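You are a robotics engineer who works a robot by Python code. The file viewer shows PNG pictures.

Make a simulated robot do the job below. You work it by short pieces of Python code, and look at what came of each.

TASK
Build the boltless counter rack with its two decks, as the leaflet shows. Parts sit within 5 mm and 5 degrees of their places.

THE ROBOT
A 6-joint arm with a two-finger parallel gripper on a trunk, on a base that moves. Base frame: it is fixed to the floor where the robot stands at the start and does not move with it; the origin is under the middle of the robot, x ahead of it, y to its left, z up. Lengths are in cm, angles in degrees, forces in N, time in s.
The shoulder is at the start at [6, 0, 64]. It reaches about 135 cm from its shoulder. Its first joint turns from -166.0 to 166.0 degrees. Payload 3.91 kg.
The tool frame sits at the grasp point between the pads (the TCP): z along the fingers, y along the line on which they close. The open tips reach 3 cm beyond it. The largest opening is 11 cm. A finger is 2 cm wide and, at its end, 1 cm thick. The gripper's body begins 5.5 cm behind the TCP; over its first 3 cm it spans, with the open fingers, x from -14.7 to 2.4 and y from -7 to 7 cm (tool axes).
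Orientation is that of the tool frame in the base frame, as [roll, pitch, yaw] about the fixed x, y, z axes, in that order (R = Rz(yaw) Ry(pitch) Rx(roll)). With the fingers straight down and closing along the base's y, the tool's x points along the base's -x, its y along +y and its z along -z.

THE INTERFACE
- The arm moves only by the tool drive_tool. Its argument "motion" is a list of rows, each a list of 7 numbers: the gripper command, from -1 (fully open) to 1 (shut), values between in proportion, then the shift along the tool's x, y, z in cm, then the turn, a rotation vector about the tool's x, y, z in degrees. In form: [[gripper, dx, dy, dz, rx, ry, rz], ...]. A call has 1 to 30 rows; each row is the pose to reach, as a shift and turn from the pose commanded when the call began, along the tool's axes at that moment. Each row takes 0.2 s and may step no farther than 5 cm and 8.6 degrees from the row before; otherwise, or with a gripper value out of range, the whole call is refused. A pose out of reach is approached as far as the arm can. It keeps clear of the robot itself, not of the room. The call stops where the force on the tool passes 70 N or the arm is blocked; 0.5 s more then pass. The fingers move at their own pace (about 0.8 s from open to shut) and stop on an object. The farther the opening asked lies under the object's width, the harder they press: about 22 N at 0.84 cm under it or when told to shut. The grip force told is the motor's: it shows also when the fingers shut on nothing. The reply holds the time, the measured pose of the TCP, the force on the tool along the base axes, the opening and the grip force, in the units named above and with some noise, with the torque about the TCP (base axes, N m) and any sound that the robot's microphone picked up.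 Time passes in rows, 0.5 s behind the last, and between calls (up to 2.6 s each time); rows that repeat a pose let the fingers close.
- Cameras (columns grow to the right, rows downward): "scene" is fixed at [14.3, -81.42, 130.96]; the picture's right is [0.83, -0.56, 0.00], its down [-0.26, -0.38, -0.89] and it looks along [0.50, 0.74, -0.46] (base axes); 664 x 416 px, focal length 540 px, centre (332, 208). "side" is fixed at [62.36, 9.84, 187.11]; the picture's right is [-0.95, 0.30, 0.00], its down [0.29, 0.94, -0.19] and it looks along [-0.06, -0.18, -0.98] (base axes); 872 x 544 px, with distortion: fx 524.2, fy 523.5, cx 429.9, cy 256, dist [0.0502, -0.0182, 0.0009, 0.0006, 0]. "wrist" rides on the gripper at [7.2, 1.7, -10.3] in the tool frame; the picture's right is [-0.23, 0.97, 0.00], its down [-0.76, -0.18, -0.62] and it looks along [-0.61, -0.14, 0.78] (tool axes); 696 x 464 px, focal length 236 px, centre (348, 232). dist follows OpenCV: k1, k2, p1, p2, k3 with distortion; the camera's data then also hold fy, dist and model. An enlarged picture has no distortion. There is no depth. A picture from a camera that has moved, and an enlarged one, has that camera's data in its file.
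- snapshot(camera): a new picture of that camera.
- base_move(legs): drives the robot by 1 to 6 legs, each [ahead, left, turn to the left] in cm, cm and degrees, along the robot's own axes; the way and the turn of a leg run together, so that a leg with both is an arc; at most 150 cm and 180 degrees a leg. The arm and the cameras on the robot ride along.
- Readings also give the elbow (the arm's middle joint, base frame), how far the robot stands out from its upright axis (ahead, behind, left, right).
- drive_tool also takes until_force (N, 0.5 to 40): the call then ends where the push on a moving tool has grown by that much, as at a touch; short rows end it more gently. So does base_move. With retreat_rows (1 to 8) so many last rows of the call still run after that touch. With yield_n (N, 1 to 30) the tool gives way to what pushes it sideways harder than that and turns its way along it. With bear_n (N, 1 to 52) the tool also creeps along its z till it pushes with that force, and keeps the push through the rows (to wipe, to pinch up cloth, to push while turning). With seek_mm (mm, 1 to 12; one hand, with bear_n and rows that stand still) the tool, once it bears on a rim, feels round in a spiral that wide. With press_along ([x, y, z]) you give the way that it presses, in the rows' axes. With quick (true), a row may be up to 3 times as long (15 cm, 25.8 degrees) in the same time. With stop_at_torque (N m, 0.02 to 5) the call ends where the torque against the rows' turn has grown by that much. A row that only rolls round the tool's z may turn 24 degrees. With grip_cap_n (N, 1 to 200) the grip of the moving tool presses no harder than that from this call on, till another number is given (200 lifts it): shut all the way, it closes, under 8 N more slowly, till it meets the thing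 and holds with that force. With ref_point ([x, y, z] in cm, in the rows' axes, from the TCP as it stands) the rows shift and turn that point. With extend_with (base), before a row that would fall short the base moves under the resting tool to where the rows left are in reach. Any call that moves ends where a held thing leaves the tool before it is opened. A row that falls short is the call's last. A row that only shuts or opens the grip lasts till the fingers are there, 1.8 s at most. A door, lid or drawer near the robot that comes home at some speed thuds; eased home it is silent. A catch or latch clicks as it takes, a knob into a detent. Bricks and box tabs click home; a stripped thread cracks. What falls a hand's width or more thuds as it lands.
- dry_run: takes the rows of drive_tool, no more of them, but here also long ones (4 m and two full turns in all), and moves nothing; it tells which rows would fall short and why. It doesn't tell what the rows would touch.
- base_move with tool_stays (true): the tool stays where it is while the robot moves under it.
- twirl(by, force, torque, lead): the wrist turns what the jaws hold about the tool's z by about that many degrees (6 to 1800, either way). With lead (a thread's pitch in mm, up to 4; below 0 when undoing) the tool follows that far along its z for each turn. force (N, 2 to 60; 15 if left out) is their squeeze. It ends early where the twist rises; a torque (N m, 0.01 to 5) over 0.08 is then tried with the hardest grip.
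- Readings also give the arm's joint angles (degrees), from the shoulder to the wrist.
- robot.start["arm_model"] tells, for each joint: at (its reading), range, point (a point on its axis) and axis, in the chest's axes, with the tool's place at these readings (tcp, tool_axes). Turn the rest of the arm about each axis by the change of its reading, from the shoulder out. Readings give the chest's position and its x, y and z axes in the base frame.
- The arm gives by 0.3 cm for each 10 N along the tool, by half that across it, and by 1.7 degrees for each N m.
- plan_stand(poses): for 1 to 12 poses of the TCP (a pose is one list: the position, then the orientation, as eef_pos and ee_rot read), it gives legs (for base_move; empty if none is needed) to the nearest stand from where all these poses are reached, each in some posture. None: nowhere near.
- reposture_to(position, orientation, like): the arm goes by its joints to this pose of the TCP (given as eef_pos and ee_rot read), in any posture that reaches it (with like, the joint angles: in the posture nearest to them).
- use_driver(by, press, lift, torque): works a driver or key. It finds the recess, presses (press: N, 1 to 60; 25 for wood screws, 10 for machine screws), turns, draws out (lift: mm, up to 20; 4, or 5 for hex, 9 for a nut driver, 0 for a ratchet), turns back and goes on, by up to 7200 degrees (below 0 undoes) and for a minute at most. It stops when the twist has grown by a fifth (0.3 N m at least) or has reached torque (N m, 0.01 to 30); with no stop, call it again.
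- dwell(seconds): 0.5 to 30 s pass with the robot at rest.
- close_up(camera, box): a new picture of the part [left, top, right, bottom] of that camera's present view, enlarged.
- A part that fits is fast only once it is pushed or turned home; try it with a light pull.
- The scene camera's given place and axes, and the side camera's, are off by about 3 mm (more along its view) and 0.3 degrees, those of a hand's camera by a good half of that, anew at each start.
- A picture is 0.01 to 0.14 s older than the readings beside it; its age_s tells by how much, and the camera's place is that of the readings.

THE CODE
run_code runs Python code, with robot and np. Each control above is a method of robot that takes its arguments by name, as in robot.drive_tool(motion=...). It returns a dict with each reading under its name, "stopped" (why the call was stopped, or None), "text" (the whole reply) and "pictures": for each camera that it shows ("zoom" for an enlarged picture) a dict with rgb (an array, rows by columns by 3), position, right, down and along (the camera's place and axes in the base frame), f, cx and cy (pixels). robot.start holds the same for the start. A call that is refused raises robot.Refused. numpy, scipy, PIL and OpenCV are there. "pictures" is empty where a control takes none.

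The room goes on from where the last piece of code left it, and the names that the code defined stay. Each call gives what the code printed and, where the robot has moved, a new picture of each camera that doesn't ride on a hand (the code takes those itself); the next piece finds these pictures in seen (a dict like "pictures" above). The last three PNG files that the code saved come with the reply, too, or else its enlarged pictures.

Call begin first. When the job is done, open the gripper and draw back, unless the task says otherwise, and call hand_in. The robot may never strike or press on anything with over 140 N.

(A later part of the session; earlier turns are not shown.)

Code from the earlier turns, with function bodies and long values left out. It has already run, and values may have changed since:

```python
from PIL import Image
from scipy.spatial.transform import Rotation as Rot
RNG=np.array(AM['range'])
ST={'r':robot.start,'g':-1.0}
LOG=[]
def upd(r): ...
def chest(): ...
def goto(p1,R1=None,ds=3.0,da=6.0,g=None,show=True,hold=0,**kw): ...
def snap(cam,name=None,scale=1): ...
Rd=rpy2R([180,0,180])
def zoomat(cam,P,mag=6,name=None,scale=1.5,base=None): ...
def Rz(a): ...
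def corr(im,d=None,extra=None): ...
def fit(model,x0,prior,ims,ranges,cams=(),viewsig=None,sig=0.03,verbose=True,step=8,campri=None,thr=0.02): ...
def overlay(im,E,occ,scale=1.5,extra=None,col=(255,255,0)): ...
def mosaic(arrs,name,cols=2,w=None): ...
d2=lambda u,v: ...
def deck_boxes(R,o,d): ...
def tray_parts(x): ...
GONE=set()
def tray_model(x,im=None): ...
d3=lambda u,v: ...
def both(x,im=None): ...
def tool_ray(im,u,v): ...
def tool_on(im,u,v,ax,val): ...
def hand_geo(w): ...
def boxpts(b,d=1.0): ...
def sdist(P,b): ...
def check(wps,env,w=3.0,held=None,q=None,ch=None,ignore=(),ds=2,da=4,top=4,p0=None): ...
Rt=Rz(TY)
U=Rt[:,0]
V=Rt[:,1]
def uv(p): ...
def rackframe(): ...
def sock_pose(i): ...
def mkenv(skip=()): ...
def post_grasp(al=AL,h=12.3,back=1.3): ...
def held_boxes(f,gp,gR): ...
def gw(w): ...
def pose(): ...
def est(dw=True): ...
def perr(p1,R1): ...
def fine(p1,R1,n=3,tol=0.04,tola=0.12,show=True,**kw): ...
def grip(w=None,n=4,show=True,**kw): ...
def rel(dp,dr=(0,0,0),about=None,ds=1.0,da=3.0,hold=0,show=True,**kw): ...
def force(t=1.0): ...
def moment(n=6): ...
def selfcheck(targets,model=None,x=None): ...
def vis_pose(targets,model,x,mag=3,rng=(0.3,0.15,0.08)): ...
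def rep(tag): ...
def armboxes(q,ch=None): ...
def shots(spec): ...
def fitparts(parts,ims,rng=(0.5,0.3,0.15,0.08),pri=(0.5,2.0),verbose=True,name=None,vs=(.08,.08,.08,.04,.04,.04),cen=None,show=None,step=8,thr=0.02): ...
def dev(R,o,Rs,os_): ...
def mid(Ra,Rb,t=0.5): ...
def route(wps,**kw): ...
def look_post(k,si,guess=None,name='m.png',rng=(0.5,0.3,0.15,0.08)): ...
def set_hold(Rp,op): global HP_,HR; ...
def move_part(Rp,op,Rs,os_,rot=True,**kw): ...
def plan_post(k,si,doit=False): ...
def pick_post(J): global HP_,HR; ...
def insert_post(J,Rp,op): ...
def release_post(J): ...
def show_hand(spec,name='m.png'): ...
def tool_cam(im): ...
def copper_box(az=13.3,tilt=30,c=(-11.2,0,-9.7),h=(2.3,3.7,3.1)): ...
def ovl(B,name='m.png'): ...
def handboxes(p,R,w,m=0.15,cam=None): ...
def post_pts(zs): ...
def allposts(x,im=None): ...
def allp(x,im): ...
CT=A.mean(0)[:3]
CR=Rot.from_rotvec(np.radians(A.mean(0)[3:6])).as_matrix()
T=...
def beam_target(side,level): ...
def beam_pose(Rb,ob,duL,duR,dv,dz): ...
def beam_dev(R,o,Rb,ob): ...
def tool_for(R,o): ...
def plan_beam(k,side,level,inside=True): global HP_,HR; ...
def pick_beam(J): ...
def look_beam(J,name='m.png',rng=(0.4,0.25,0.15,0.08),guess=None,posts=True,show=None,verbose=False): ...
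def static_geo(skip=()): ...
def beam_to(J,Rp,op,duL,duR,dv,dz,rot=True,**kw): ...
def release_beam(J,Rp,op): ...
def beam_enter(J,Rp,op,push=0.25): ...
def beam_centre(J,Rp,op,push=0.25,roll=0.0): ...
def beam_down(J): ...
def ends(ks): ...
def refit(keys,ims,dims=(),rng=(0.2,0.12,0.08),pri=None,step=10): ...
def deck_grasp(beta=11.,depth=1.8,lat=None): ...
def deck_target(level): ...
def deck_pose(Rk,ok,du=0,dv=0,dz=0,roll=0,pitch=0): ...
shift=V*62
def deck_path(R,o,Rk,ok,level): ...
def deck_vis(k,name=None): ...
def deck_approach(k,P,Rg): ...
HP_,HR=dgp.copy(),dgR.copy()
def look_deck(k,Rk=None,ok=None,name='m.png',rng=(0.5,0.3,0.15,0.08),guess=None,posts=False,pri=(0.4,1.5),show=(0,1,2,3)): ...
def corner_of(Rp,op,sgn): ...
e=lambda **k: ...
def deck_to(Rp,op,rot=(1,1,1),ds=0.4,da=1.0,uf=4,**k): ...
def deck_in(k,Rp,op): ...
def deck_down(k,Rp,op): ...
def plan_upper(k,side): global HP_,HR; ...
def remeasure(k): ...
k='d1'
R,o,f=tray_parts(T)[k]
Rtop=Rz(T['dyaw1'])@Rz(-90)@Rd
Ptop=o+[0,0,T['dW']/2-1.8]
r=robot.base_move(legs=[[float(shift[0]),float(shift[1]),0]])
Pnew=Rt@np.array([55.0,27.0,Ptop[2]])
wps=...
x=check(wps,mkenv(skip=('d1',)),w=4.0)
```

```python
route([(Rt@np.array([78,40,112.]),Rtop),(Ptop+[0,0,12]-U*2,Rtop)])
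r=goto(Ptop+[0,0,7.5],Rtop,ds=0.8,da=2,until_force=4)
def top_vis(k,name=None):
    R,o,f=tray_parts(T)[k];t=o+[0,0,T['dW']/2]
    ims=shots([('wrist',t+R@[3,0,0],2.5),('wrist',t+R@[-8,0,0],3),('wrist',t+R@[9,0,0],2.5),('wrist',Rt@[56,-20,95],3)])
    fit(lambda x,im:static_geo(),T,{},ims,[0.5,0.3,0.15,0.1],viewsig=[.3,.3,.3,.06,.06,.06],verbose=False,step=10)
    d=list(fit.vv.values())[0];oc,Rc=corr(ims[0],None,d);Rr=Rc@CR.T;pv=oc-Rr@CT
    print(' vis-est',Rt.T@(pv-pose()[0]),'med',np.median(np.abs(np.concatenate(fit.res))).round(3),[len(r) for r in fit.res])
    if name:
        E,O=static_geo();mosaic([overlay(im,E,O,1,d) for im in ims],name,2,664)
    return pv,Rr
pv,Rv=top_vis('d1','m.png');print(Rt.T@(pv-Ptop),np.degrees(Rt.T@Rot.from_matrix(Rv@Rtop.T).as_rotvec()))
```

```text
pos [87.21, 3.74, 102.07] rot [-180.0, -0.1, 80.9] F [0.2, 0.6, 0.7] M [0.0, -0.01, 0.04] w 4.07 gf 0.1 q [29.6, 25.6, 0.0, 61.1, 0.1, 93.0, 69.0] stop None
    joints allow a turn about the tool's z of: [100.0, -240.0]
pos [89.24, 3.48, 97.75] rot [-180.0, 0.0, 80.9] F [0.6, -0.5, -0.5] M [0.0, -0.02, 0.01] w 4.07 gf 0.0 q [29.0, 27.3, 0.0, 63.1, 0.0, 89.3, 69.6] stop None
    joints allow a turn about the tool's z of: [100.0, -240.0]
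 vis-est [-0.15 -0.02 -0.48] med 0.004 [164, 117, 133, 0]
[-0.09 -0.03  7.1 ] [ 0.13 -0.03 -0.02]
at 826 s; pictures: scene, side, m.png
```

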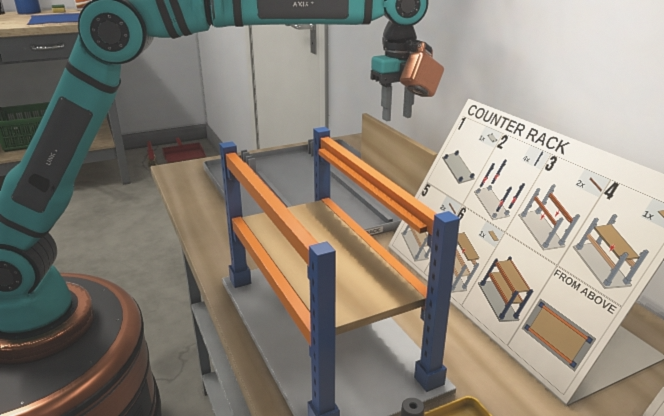

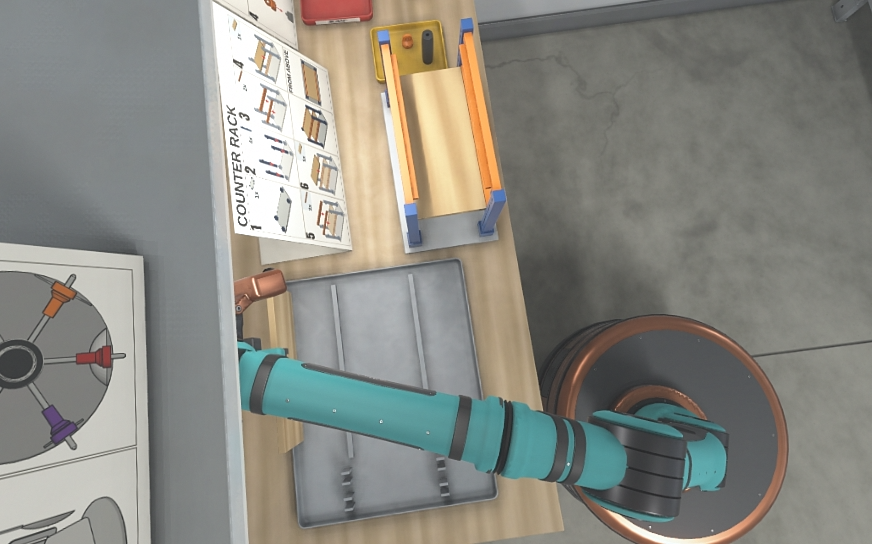

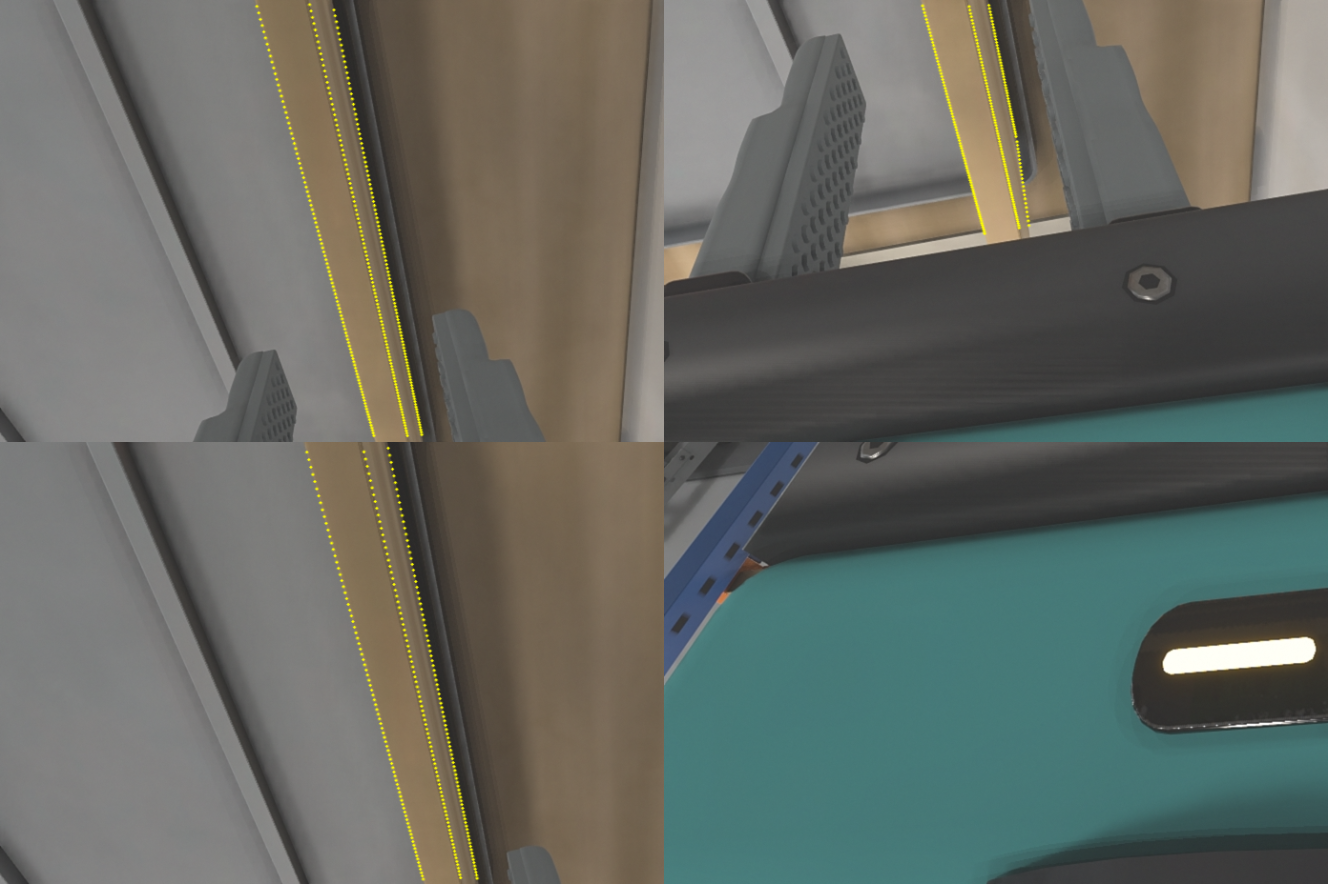

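```python
print(type(LOG),len(LOG))
for l in LOG[-4:]:
    print(l if not isinstance(l,dict) else l.get('text'))
    print('--')
r=robot.close_up(camera='side',box=[0,150,436,422]);Image.fromarray(np.asarray(r['pictures']['zoom']['rgb']).astype(np.uint8)).resize((1308,816)).save('a.png')
r=robot.close_up(camera='scene',box=[300,0,664,228]);Image.fromarray(np.asarray(r['pictures']['zoom']['rgb']).astype(np.uint8)).resize((1328,832)).save('b.png')
w_=snap('wrist');Image.fromarray(np.asarray(w_['rgb']).astype(np.uint8)).resize((1044,696)).save('c.png')
```

```text
<class 'list'> 648
clock: 820.3
eef_pos: [83.55, 27.19, 111.75]
ee_rot: [-179.7, 0.1, 80.8]
ft_force: [0.4, -0.4, 0.2]
moment: [0.0, -0.01, -0.01]
gripper_width: 4.07
grip_force: 0.1
joint angles: [14.8, 13.2, 0.0, 69.0, 0.0, 97.9, 83.8]
elbow: [31.36, 41.42, 120.6]
joints allow a turn about the tool's z of: [80.0, -250.0]
robot x, y, heading: [8.15, 46.45, -0.4]
stands out: [81.7, 30.5, 30.5, 32.9]
chest position: [14.13, 46.15, 63.94]
chest axes: [[0.9999, -0.0113, -0.004], [0.0113, 0.9999, 0.0008], [0.004, -0.0008, 1.0]]
--
clock: 822.6
eef_pos: [87.21, 3.74, 102.07]
ee_rot: [-180.0, -0.1, 80.9]
ft_force: [0.2, 0.6, 0.7]
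moment: [0.0, -0.01, 0.04]
gripper_width: 4.07
grip_force: 0.1
joint angles: [29.6, 25.6, 0.0, 61.1, 0.1, 93.0, 69.0]
elbow: [39.59, 31.18, 115.56]
joints allow a turn about the tool's z of: [100.0, -240.0]
robot x, y, heading: [8.15, 46.45, -0.4]
stands out: [85.7, 30.5, 30.5, 56.3]
chest position: [14.26, 46.1, 63.95]
chest axes: [[0.9999, -0.0111, -0.0046], [0.0111, 0.9999, 0.0021], [0.0045, -0.0021, 1.0]]
--
clock: 825.1
eef_pos: [89.24, 3.48, 97.75]
ee_rot: [-180.0, 0.0, 80.9]
ft_force: [0.6, -0.5, -0.5]
moment: [0.0, -0.02, 0.01]
gripper_width: 4.07
grip_force: 0.0
joint angles: [29.0, 27.3, 0.0, 63.1, 0.0, 89.3, 69.6]
elbow: [41.05, 30.74, 114.54]
joints allow a turn about the tool's z of: [100.0, -240.0]
robot x, y, heading: [8.15, 46.45, -0.4]
stands out: [87.7, 30.5, 30.5, 56.5]
chest position: [14.27, 46.09, 63.95]
chest axes: [[0.9999, -0.0112, -0.0047], [0.0112, 0.9999, 0.0021], [0.0047, -0.0021, 1.0]]
--
clock: 825.6
eef_pos: [89.27, 3.45, 97.77]
ee_rot: [-180.0, 0.0, 80.9]
ft_force: [0.7, -0.7, -0.5]
mean force: [0.1, -0.38, -0.13]
moment: [0.0, -0.04, -0.03]
gripper_width: 4.07
grip_force: 0.1
joint angles: [29.0, 27.4, 0.0, 63.0, 0.0, 89.3, 69.6]
elbow: [41.05, 30.74, 114.54]
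robot x, y, heading: [8.15, 46.45, -0.4]
stands out: [87.8, 30.5, 30.5, 56.5]
chest position: [14.27, 46.09, 63.95]
chest axes: [[0.9999, -0.0112, -0.0047], [0.0112, 0.9999, 0.0021], [0.0047, -0.0021, 1.0]]
--
at 826 s; pictures: a.png, b.png, c.png
```

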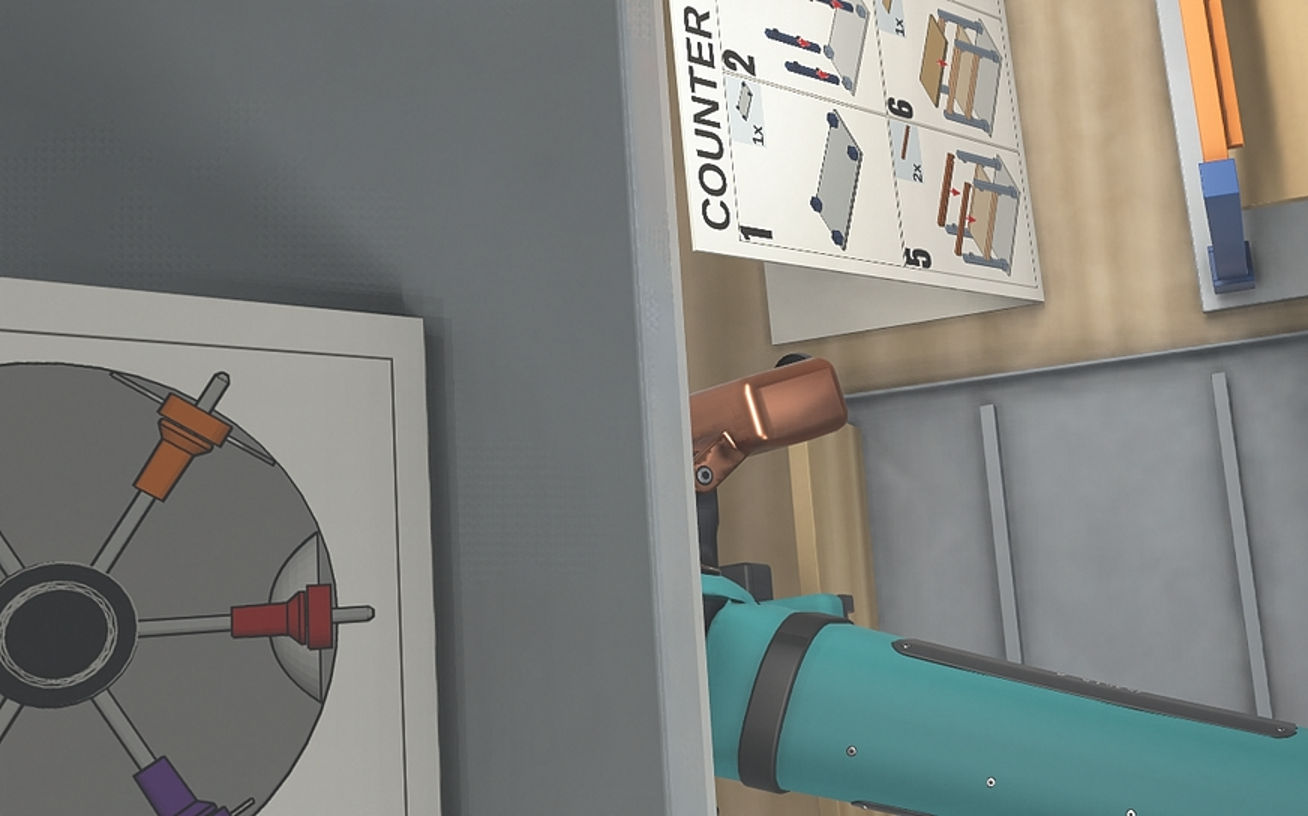

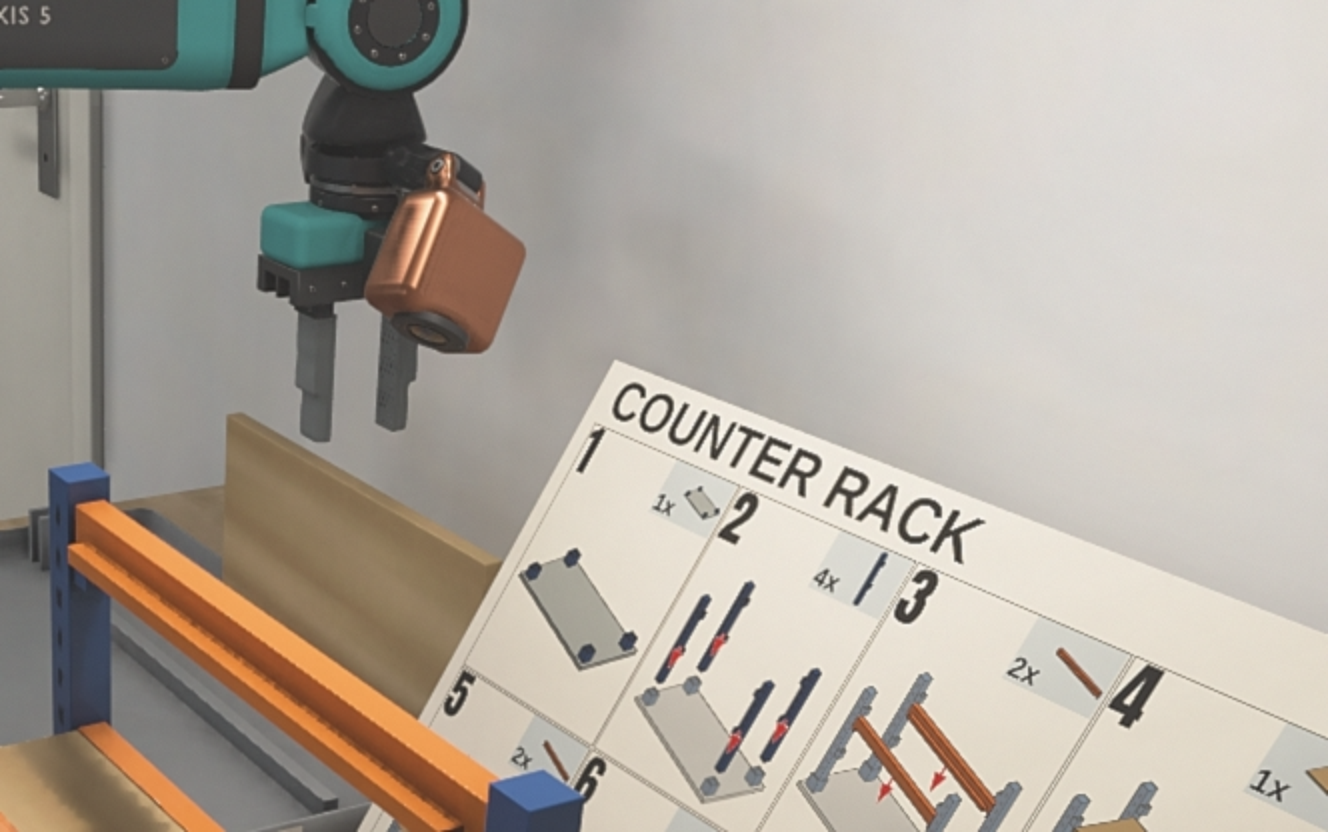

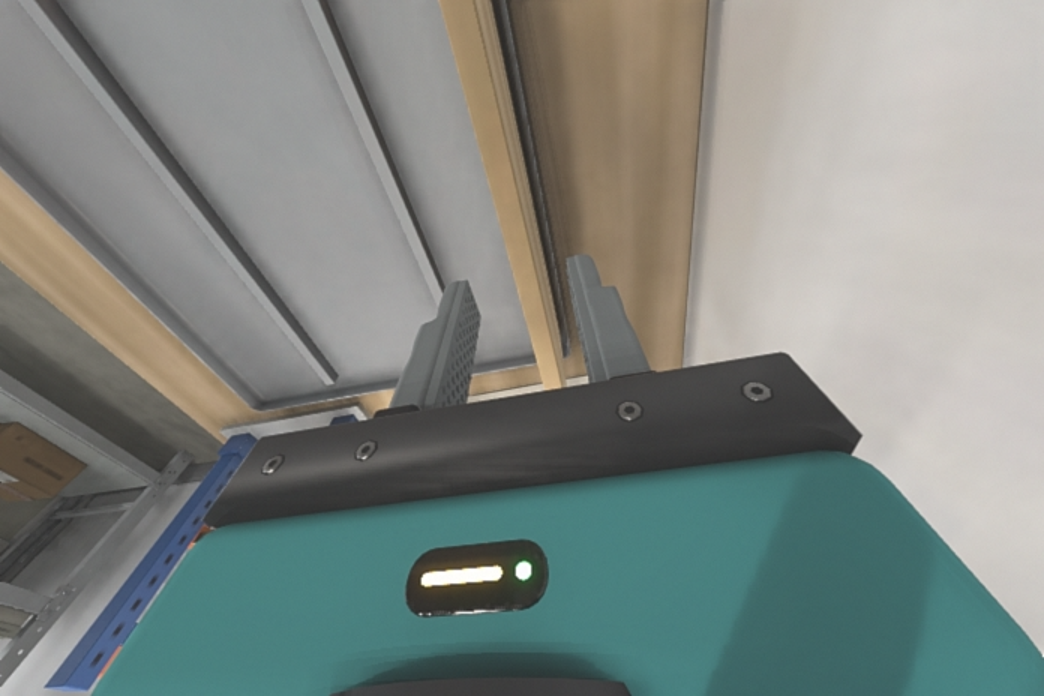

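```python
r=rel(U*0.08+[0,0,-4.0],ds=0.5,until_force=3,show=False);assert not r['stopped']
pv,Rv=top_vis('d1');print(Rt.T@(pv-Ptop))
r=rel([0,0,-3.4],ds=0.4,until_force=3,show=False);assert not r['stopped']
for i in range(3):
    pv,Rv=top_vis('d1','m.png');d=Rt.T@(pv-Ptop);print(d,np.degrees(Rt.T@Rot.from_matrix(Rv@Rtop.T).as_rotvec()), Rt.T@(est()[0]-Ptop))
    if abs(d[0])<0.06 or i==2: break
    rel(-U*d[0],show=False,until_force=3)
print(moment(3))
```

```text
vis-est [-0.07 -0.01 -0.28] med 0.003 [187, 70, 134, 0]
[0.03 0.04 3.19]
 vis-est [-0.09  0.15 -0.19] med 0.003 [194, 10, 144, 30]
[0.09 0.12 0.02] [ 0.11  0.   -0.03] [ 0.18 -0.03  0.21]
 vis-est [-0.02  0.01 -0.18] med 0.004 [192, 5, 148, 0]
[0.02 0.01 0.06] [ 0.1   0.03 -0.03] [ 0.04 -0.01  0.25]
(array([0.04, 0.  , 0.06]), array([ 0.01,  0.  , -0.02]))
at 835 s; pictures: scene, side, m.png
```

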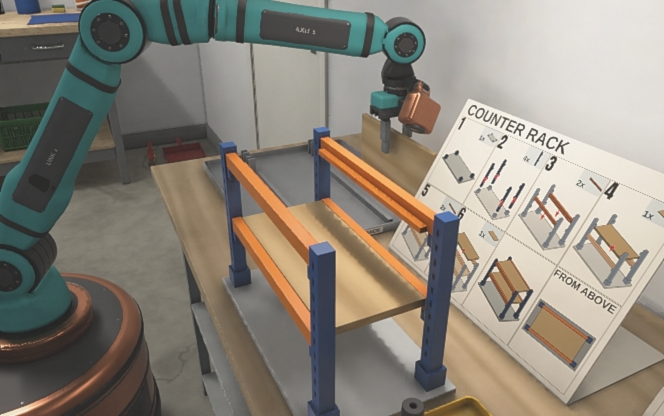

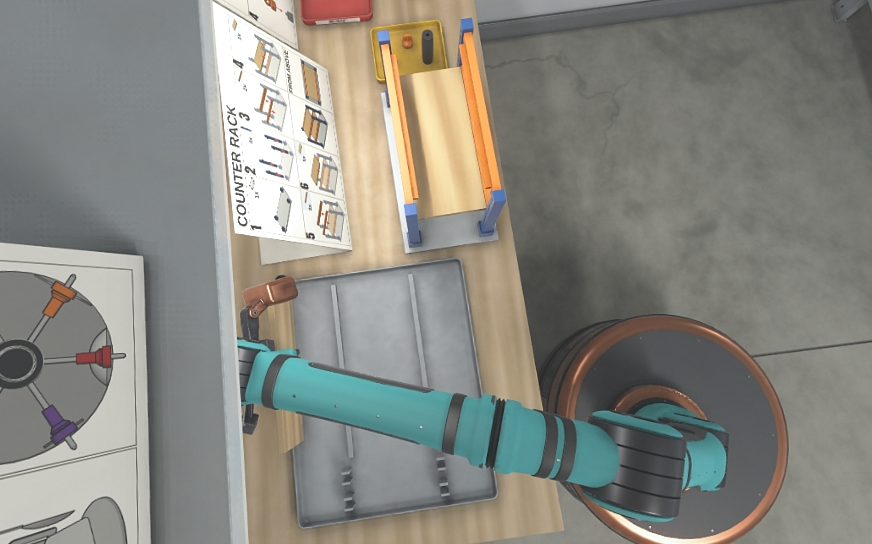

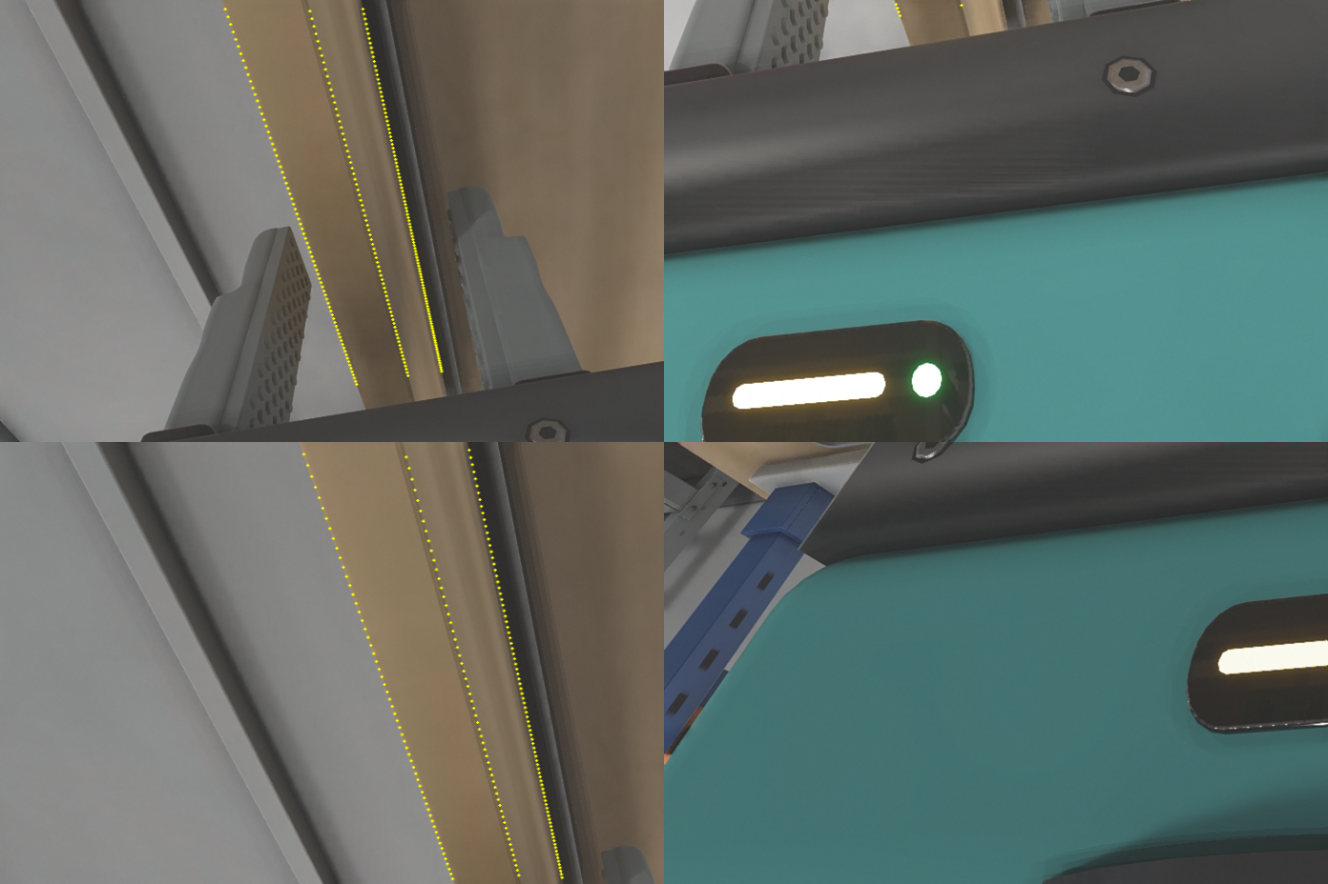

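```python
grip(2.0,3,show=False);grip(None,5)
print(moment(3))
R,o,f=tray_parts(T)['d1'];set_hold(R,o);ztop_grasp=est()[0][2];Rtop_grasp=est()[1]
GONE.add('d1')
r=rel([0,0,1.0]-U*0.1,ds=0.25,show=False);print(moment(3))
r=rel([0,0,3.5]-U*0.6,ds=0.5,until_force=4);print(moment(3))
zoomat('scene',o+[0,0,4],4,'a.png')
```

```text
pos [89.39, 3.41, 90.38] rot [-179.9, -0.1, 80.8] F [0.3, 1.5, 1.5] M [-0.05, 0.04, 0.0] w 1.21 gf 21.8 q [29.0, 27.4, 0.0, 70.6, 0.1, 81.8, 69.6] stop None
    mean force: [-0.12, 0.58, 1.1] | joints allow a turn about the tool's z of: [100.0, -240.0]
(array([-0.09,  0.17,  1.61]), array([-0.06,  0.01, -0.04]))
(array([ 0.01,  0.  , -3.11]), array([ 0.01, -0.02,  0.01]))
pos [88.68, 3.53, 94.71] rot [-179.9, -0.1, 80.9] F [0.0, 0.5, -2.9] M [0.02, 0.0, 0.0] w 1.21 gf 22.3 q [29.2, 26.6, 0.0, 67.3, 0.1, 86.0, 69.4] stop None
    joints allow a turn about the tool's z of: [100.0, -240.0]
(array([-0.02, -0.14, -2.93]), array([0.  , 0.01, 0.02]))
at 847 s; pictures: scene, side, a.png
```

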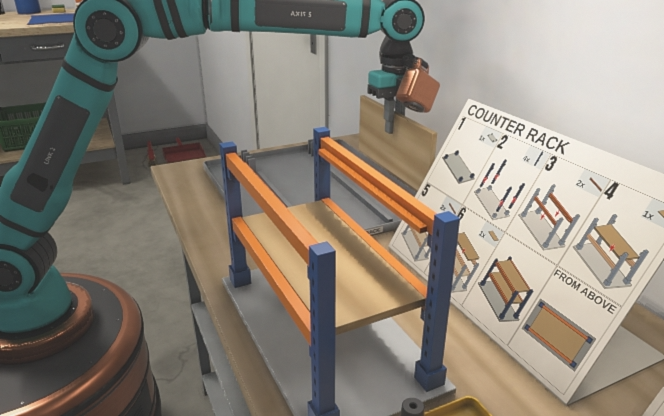

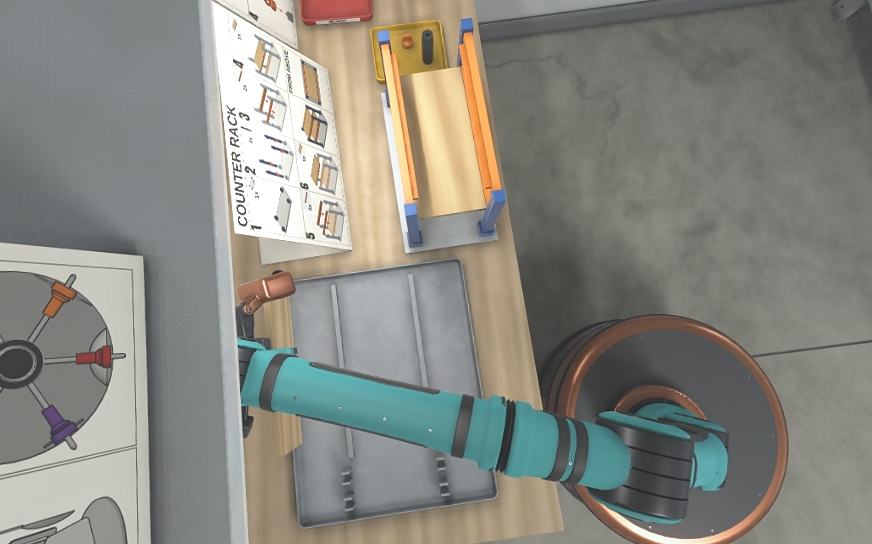

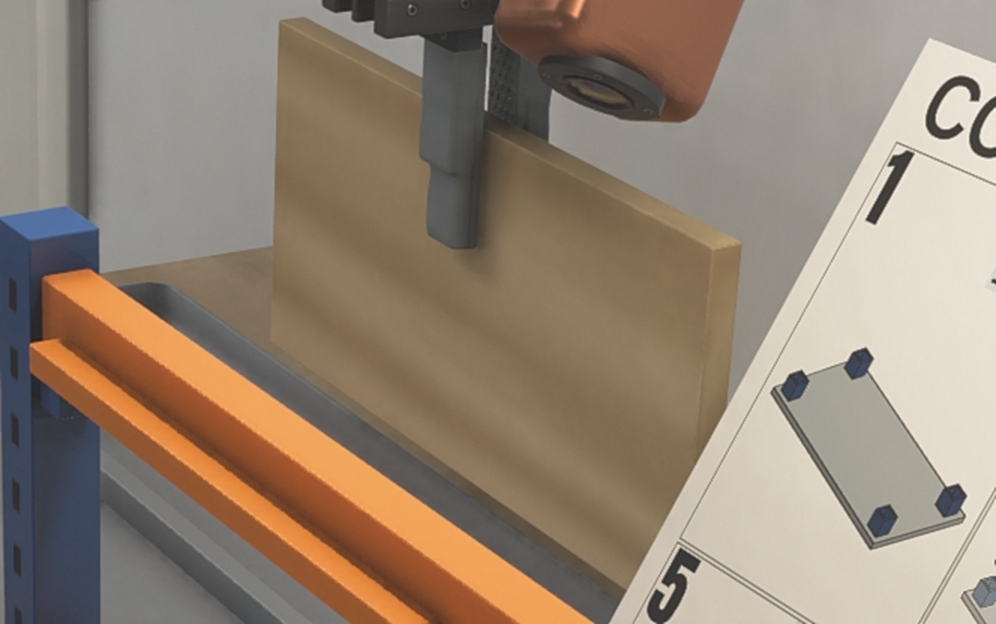

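```python
z=ztop_grasp
Pnew=Rt@np.array([53.6,26.83,z])
wps=[(Rt@np.array([83,20.5,z+4.6]),Rtop),(Rt@np.array([55.5,20.5,z+5]),Rtop),(Pnew+[0,0,5],Rtop),(Pnew+[0,0,1.0],Rtop)]
x=check(wps,mkenv(skip=('d1',)),w=1.2,held=held_boxes(deck_boxes,HP_,HR))
```

```text
[85.2  7.  95. ] q [28 21 75  0 83 70] mg 30 st 2.9 [(1.6, 'combs', 'held'), (3.42, 'rimF', 'held'), (3.49, 'rimR', 'held'), (4.35, 'trayfloor', 'held')]
  [58.1 11.4 95.4] q [ 38  -3 106   0  77  61] mg 33 st 2.8 [(0.78, 'combs', 'held'), (4.26, 'rimN', 'held'), (4.54, 'trayfloor', 'held'), (4.74, 'table', 'held')]
  [57.2 17.9 95.4] q [ 32  -8 110   0  77  66] mg 37 st 1.4 [(3.27, 'rimN', 'held'), (4.48, 'combs', 'held'), (4.91, 'trayfloor', 'held'), (5.11, 'table', 'held')]
  [57.2 17.9 91.4] q [ 32  -7 114   0  73  66] mg 33 st 2.1 [(0.91, 'trayfloor', 'held'), (1.0, 'rimN', 'held'), (1.11, 'table', 'held'), (5.66, 'rimL', 'held')]
at 847 s; pictures: none, as the robot has not moved
```

```python
r=route(wps[:3],ds=1.2,da=2)
r=goto(*wps[3],ds=0.4,until_force=3);print(moment(3))
def look_up(name='m.png',guess=None):
    p,R=est()
    if guess is None: Rp=R@HR.T;op=p-Rp@HP_
    else: Rp,op=guess
    ims=shots([('scene',op+Rp@[11,0,0],5),('scene',op+Rp@[-9,0,0],4.5),('side',op+Rp@[12,0,0],5),('side',op+Rp@[-12,0,0],5),('wrist',op+Rp@[8,4,0],1.6)])
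    Rp,op,_=fitparts({'d1':(Rp,op,deck_boxes)},ims,rng=(0.5,0.3,0.15,0.08),pri={'d1':(0.4,1.5)},name=name,show=[0,1,2,3],verbose=False)['d1']
    Rn=Rt@np.array([[0,0,1],[1,0,0],[0,1,0.]])
    print(uv(op),np.degrees(Rt.T@Rot.from_matrix(Rp@Rn.T).as_rotvec()),[round(fit.sd['d1_%d'%j],3) for j in range(6)],[len(r) for r in fit.res])
    return Rp,op
Rp,op=look_up()
print(np.degrees(Rt.T@Rot.from_matrix(est()[1]@Rtop_grasp.T).as_rotvec()))
```

```text
pos [57.21, 17.99, 95.39] rot [-179.8, 0.0, 80.8] F [-0.1, -0.3, -2.4] M [0.0, 0.02, -0.02] w 1.21 gf 21.5 q [32.6, -7.2, 0.0, 109.7, 0.0, 77.7, 66.0] stop None
    joints allow a turn about the tool's z of: [100.0, -230.0]
pos [57.24, 18.01, 91.44] rot [179.9, 0.1, 80.8] F [0.1, -0.8, -4.0] M [0.0, -0.01, 0.03] w 1.21 gf 22.0 q [32.6, -6.7, 0.0, 113.4, 0.1, 73.1, 65.9] stop None
    joints allow a turn about the tool's z of: [100.0, -230.0]
(array([-0.13,  0.09, -2.9 ]), array([ 0.01, -0.01,  0.01]))
[53.61 26.86 86.29] [ 0.03 -0.13  0.14] [np.float64(0.011), np.float64(0.036), np.float64(0.033), np.float64(0.139), np.float64(0.071), np.float64(0.04)] [295, 594, 31, 14, 135]
[-0.18 -0.26  0.02]
at 860 s; pictures: scene, side, m.png
```

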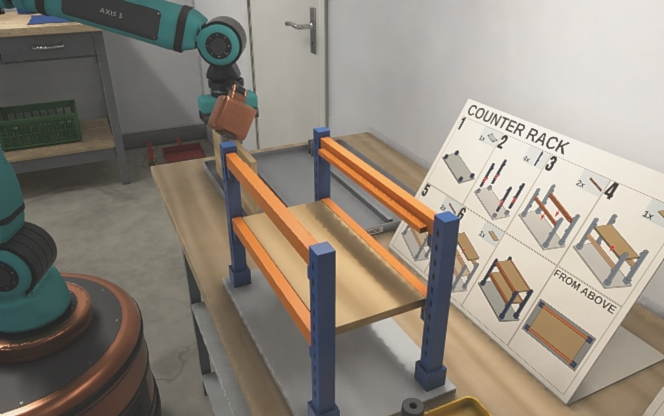

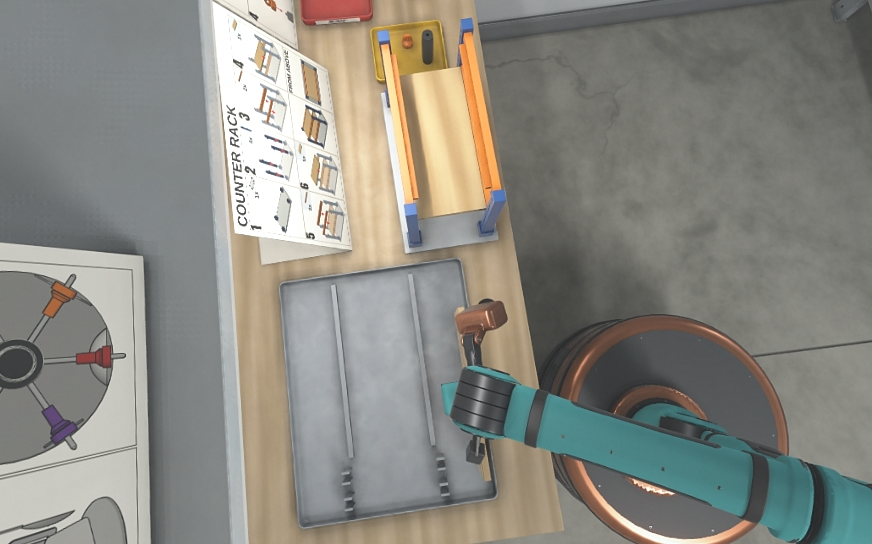

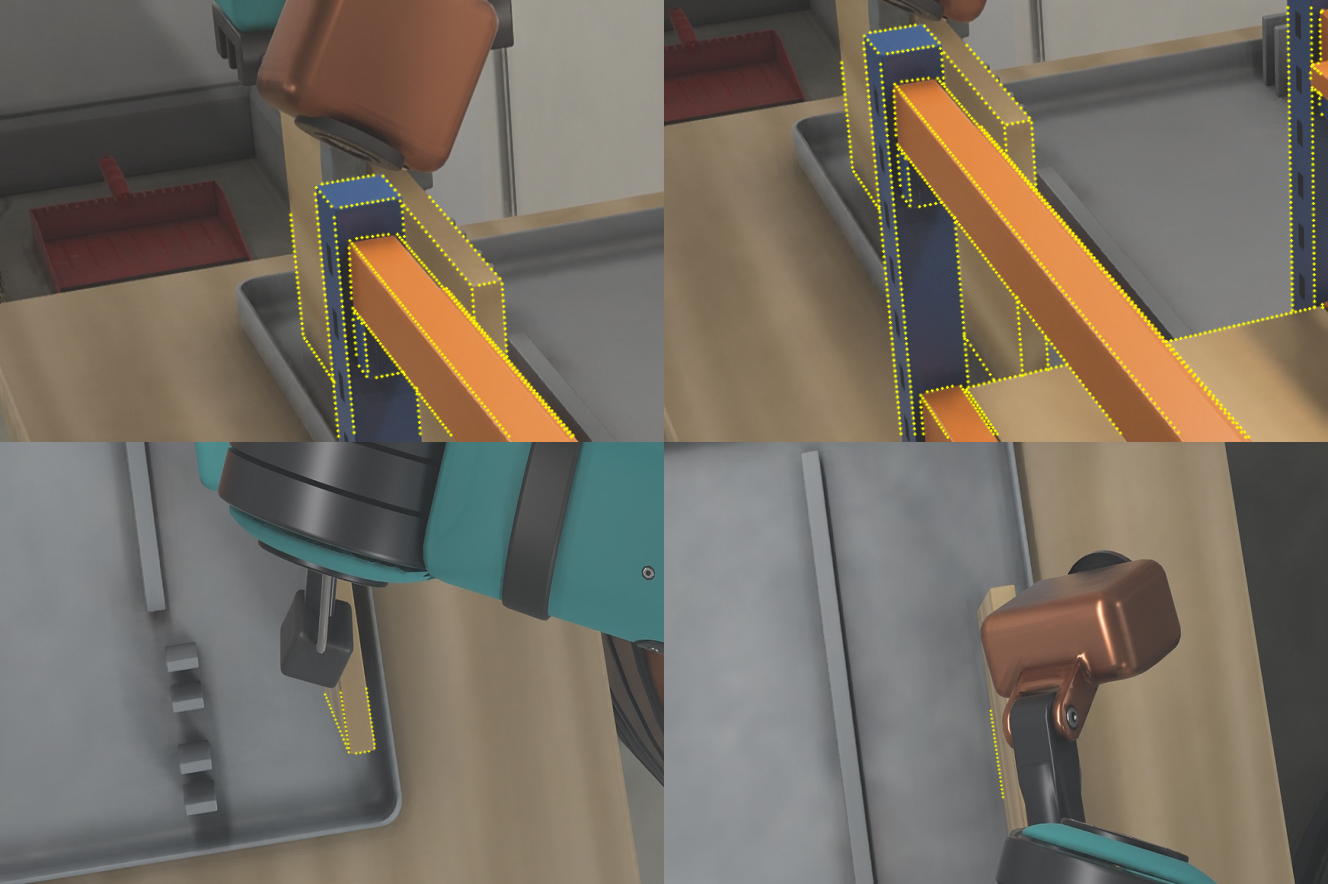

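```python
r=rel([0,0,-0.8],ds=0.15,until_force=3,show=False);print(r['stopped'],moment(3))
for i in range(6):
    F,M=moment(3)
    print(i,F,M,est()[0][2]-ztop_grasp)
    if F[2]>-0.3: break
    rel([0,0,-0.12],ds=0.06,until_force=4,show=False)
Rp,op=look_up(name=None)
```

```text
None (array([-0.03, -0.04, -2.8 ]), array([-0., -0.,  0.]))
0 [ 0.1  -0.01 -2.91] [0. 0. 0.] 0.20818410026805623
1 [ 0.03 -0.02 -3.14] [-0.02  0.01  0.02] 0.20680768378899472
2 [-0.21  0.02 -2.78] [-0.01  0.01  0.03] 0.036056642066782274
3 [-0.25  0.09 -0.  ] [ 0.04  0.04 -0.01] 0.015475119930457026
[53.51 26.87 85.26] [0.11 0.01 0.14] [np.float64(0.011), np.float64(0.037), np.float64(0.032), np.float64(0.135), np.float64(0.072), np.float64(0.044)] [308, 610, 34, 13, 141]
at 875 s; pictures: scene, side, 1942_zoom.png, 1943_zoom.png, 1944_zoom.png
```

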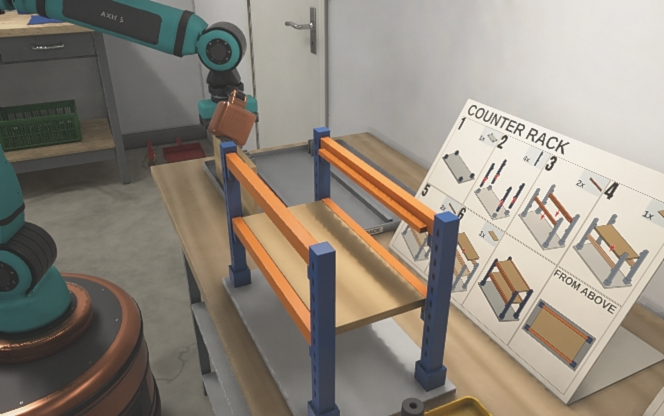

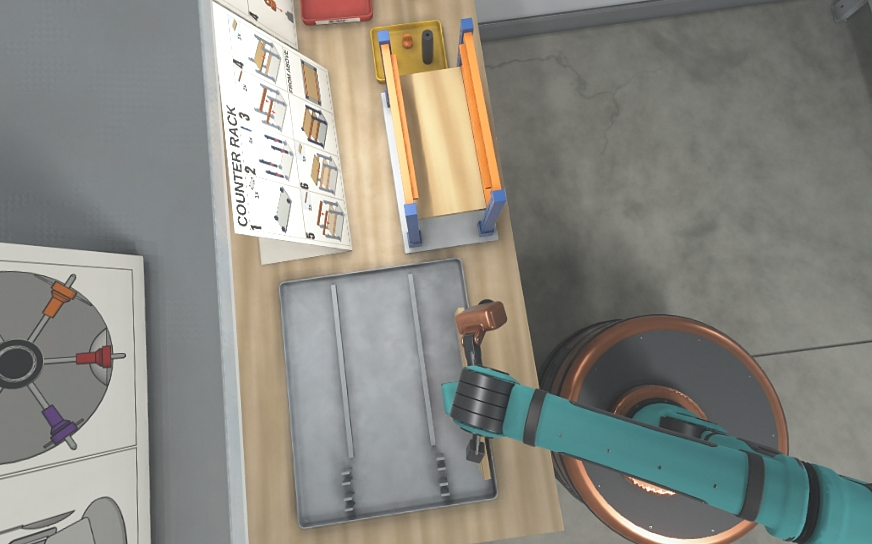

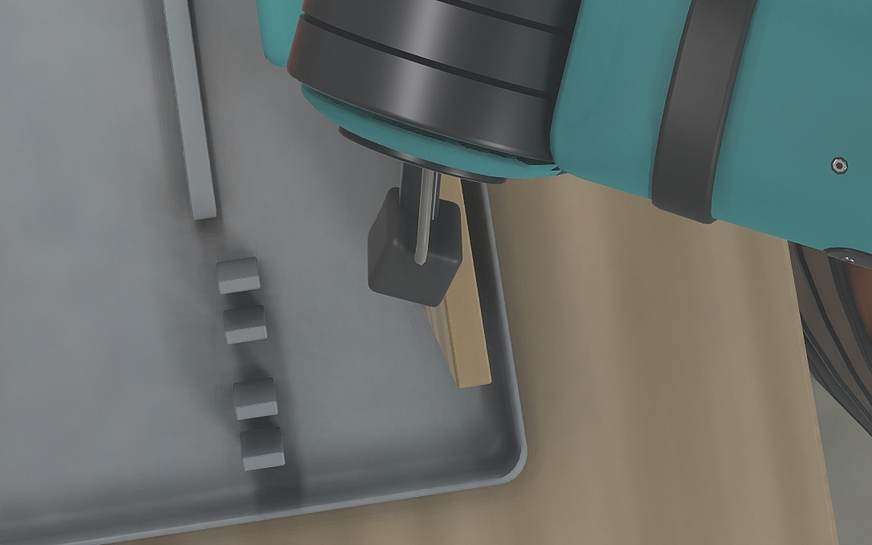

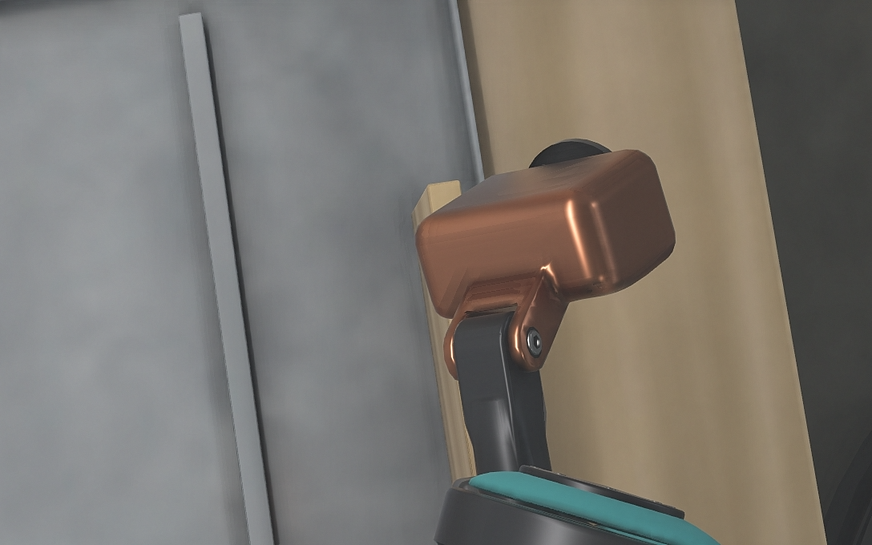

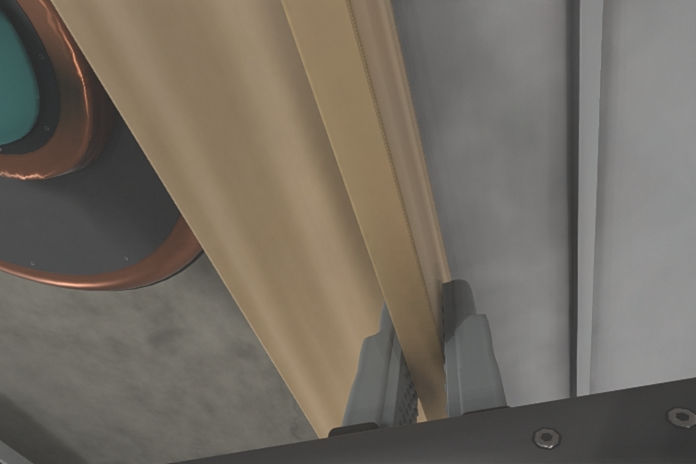

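```python
grip(1.6,4,show=False);print(moment(2));grip(2.4,3,show=False);grip(4.0,3)
Rp,op=look_up(name=None,guess=(Rp,op))
r=rel([0,0,8],ds=0.5,until_force=3);assert not r['stopped']
Rp,op=look_up(guess=(Rp,op))
T['dx1'],T['dy1']=op[0],op[1]
T['dyaw1']=float(np.degrees(np.arctan2(Rp[1,0],Rp[0,0]))-90);print(T['dyaw1'])
GONE.discard('d1')
```

```text
(array([-0.12, -0.09, -0.11]), array([0., 0., 0.]))
pos [57.2, 17.94, 90.24] rot [-179.9, 0.0, 80.9] F [0.1, 0.1, 0.0] M [0.02, 0.04, 0.0] w 3.97 gf 0.1 q [32.6, -6.3, 0.0, 114.2, 0.0, 72.1, 65.9] stop None
    mean force: [-0.11, 0.13, -0.13] | joints allow a turn about the tool's z of: [100.0, -230.0]
[53.52 26.88 85.26] [ 0.13 -0.03  0.18] [np.float64(0.012), np.float64(0.037), np.float64(0.034), np.float64(0.139), np.float64(0.07), np.float64(0.042)] [310, 611, 34, 10, 188]
pos [57.05, 18.18, 98.31] rot [-179.9, 0.0, 80.9] F [-0.4, 0.6, -0.4] M [0.0, -0.03, 0.0] w 3.97 gf 0.0 q [32.6, -7.7, 0.0, 107.1, 0.0, 80.6, 66.0] stop None
    joints allow a turn about the tool's z of: [100.0, -230.0]
[53.51 26.86 85.25] [ 0.   -0.01  0.14] [np.float64(0.011), np.float64(0.039), np.float64(0.025), np.float64(0.111), np.float64(0.061), np.float64(0.035)] [363, 623, 10, 40, 166]
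-9.042353733037032
at 885 s; pictures: scene, side, m.png
```

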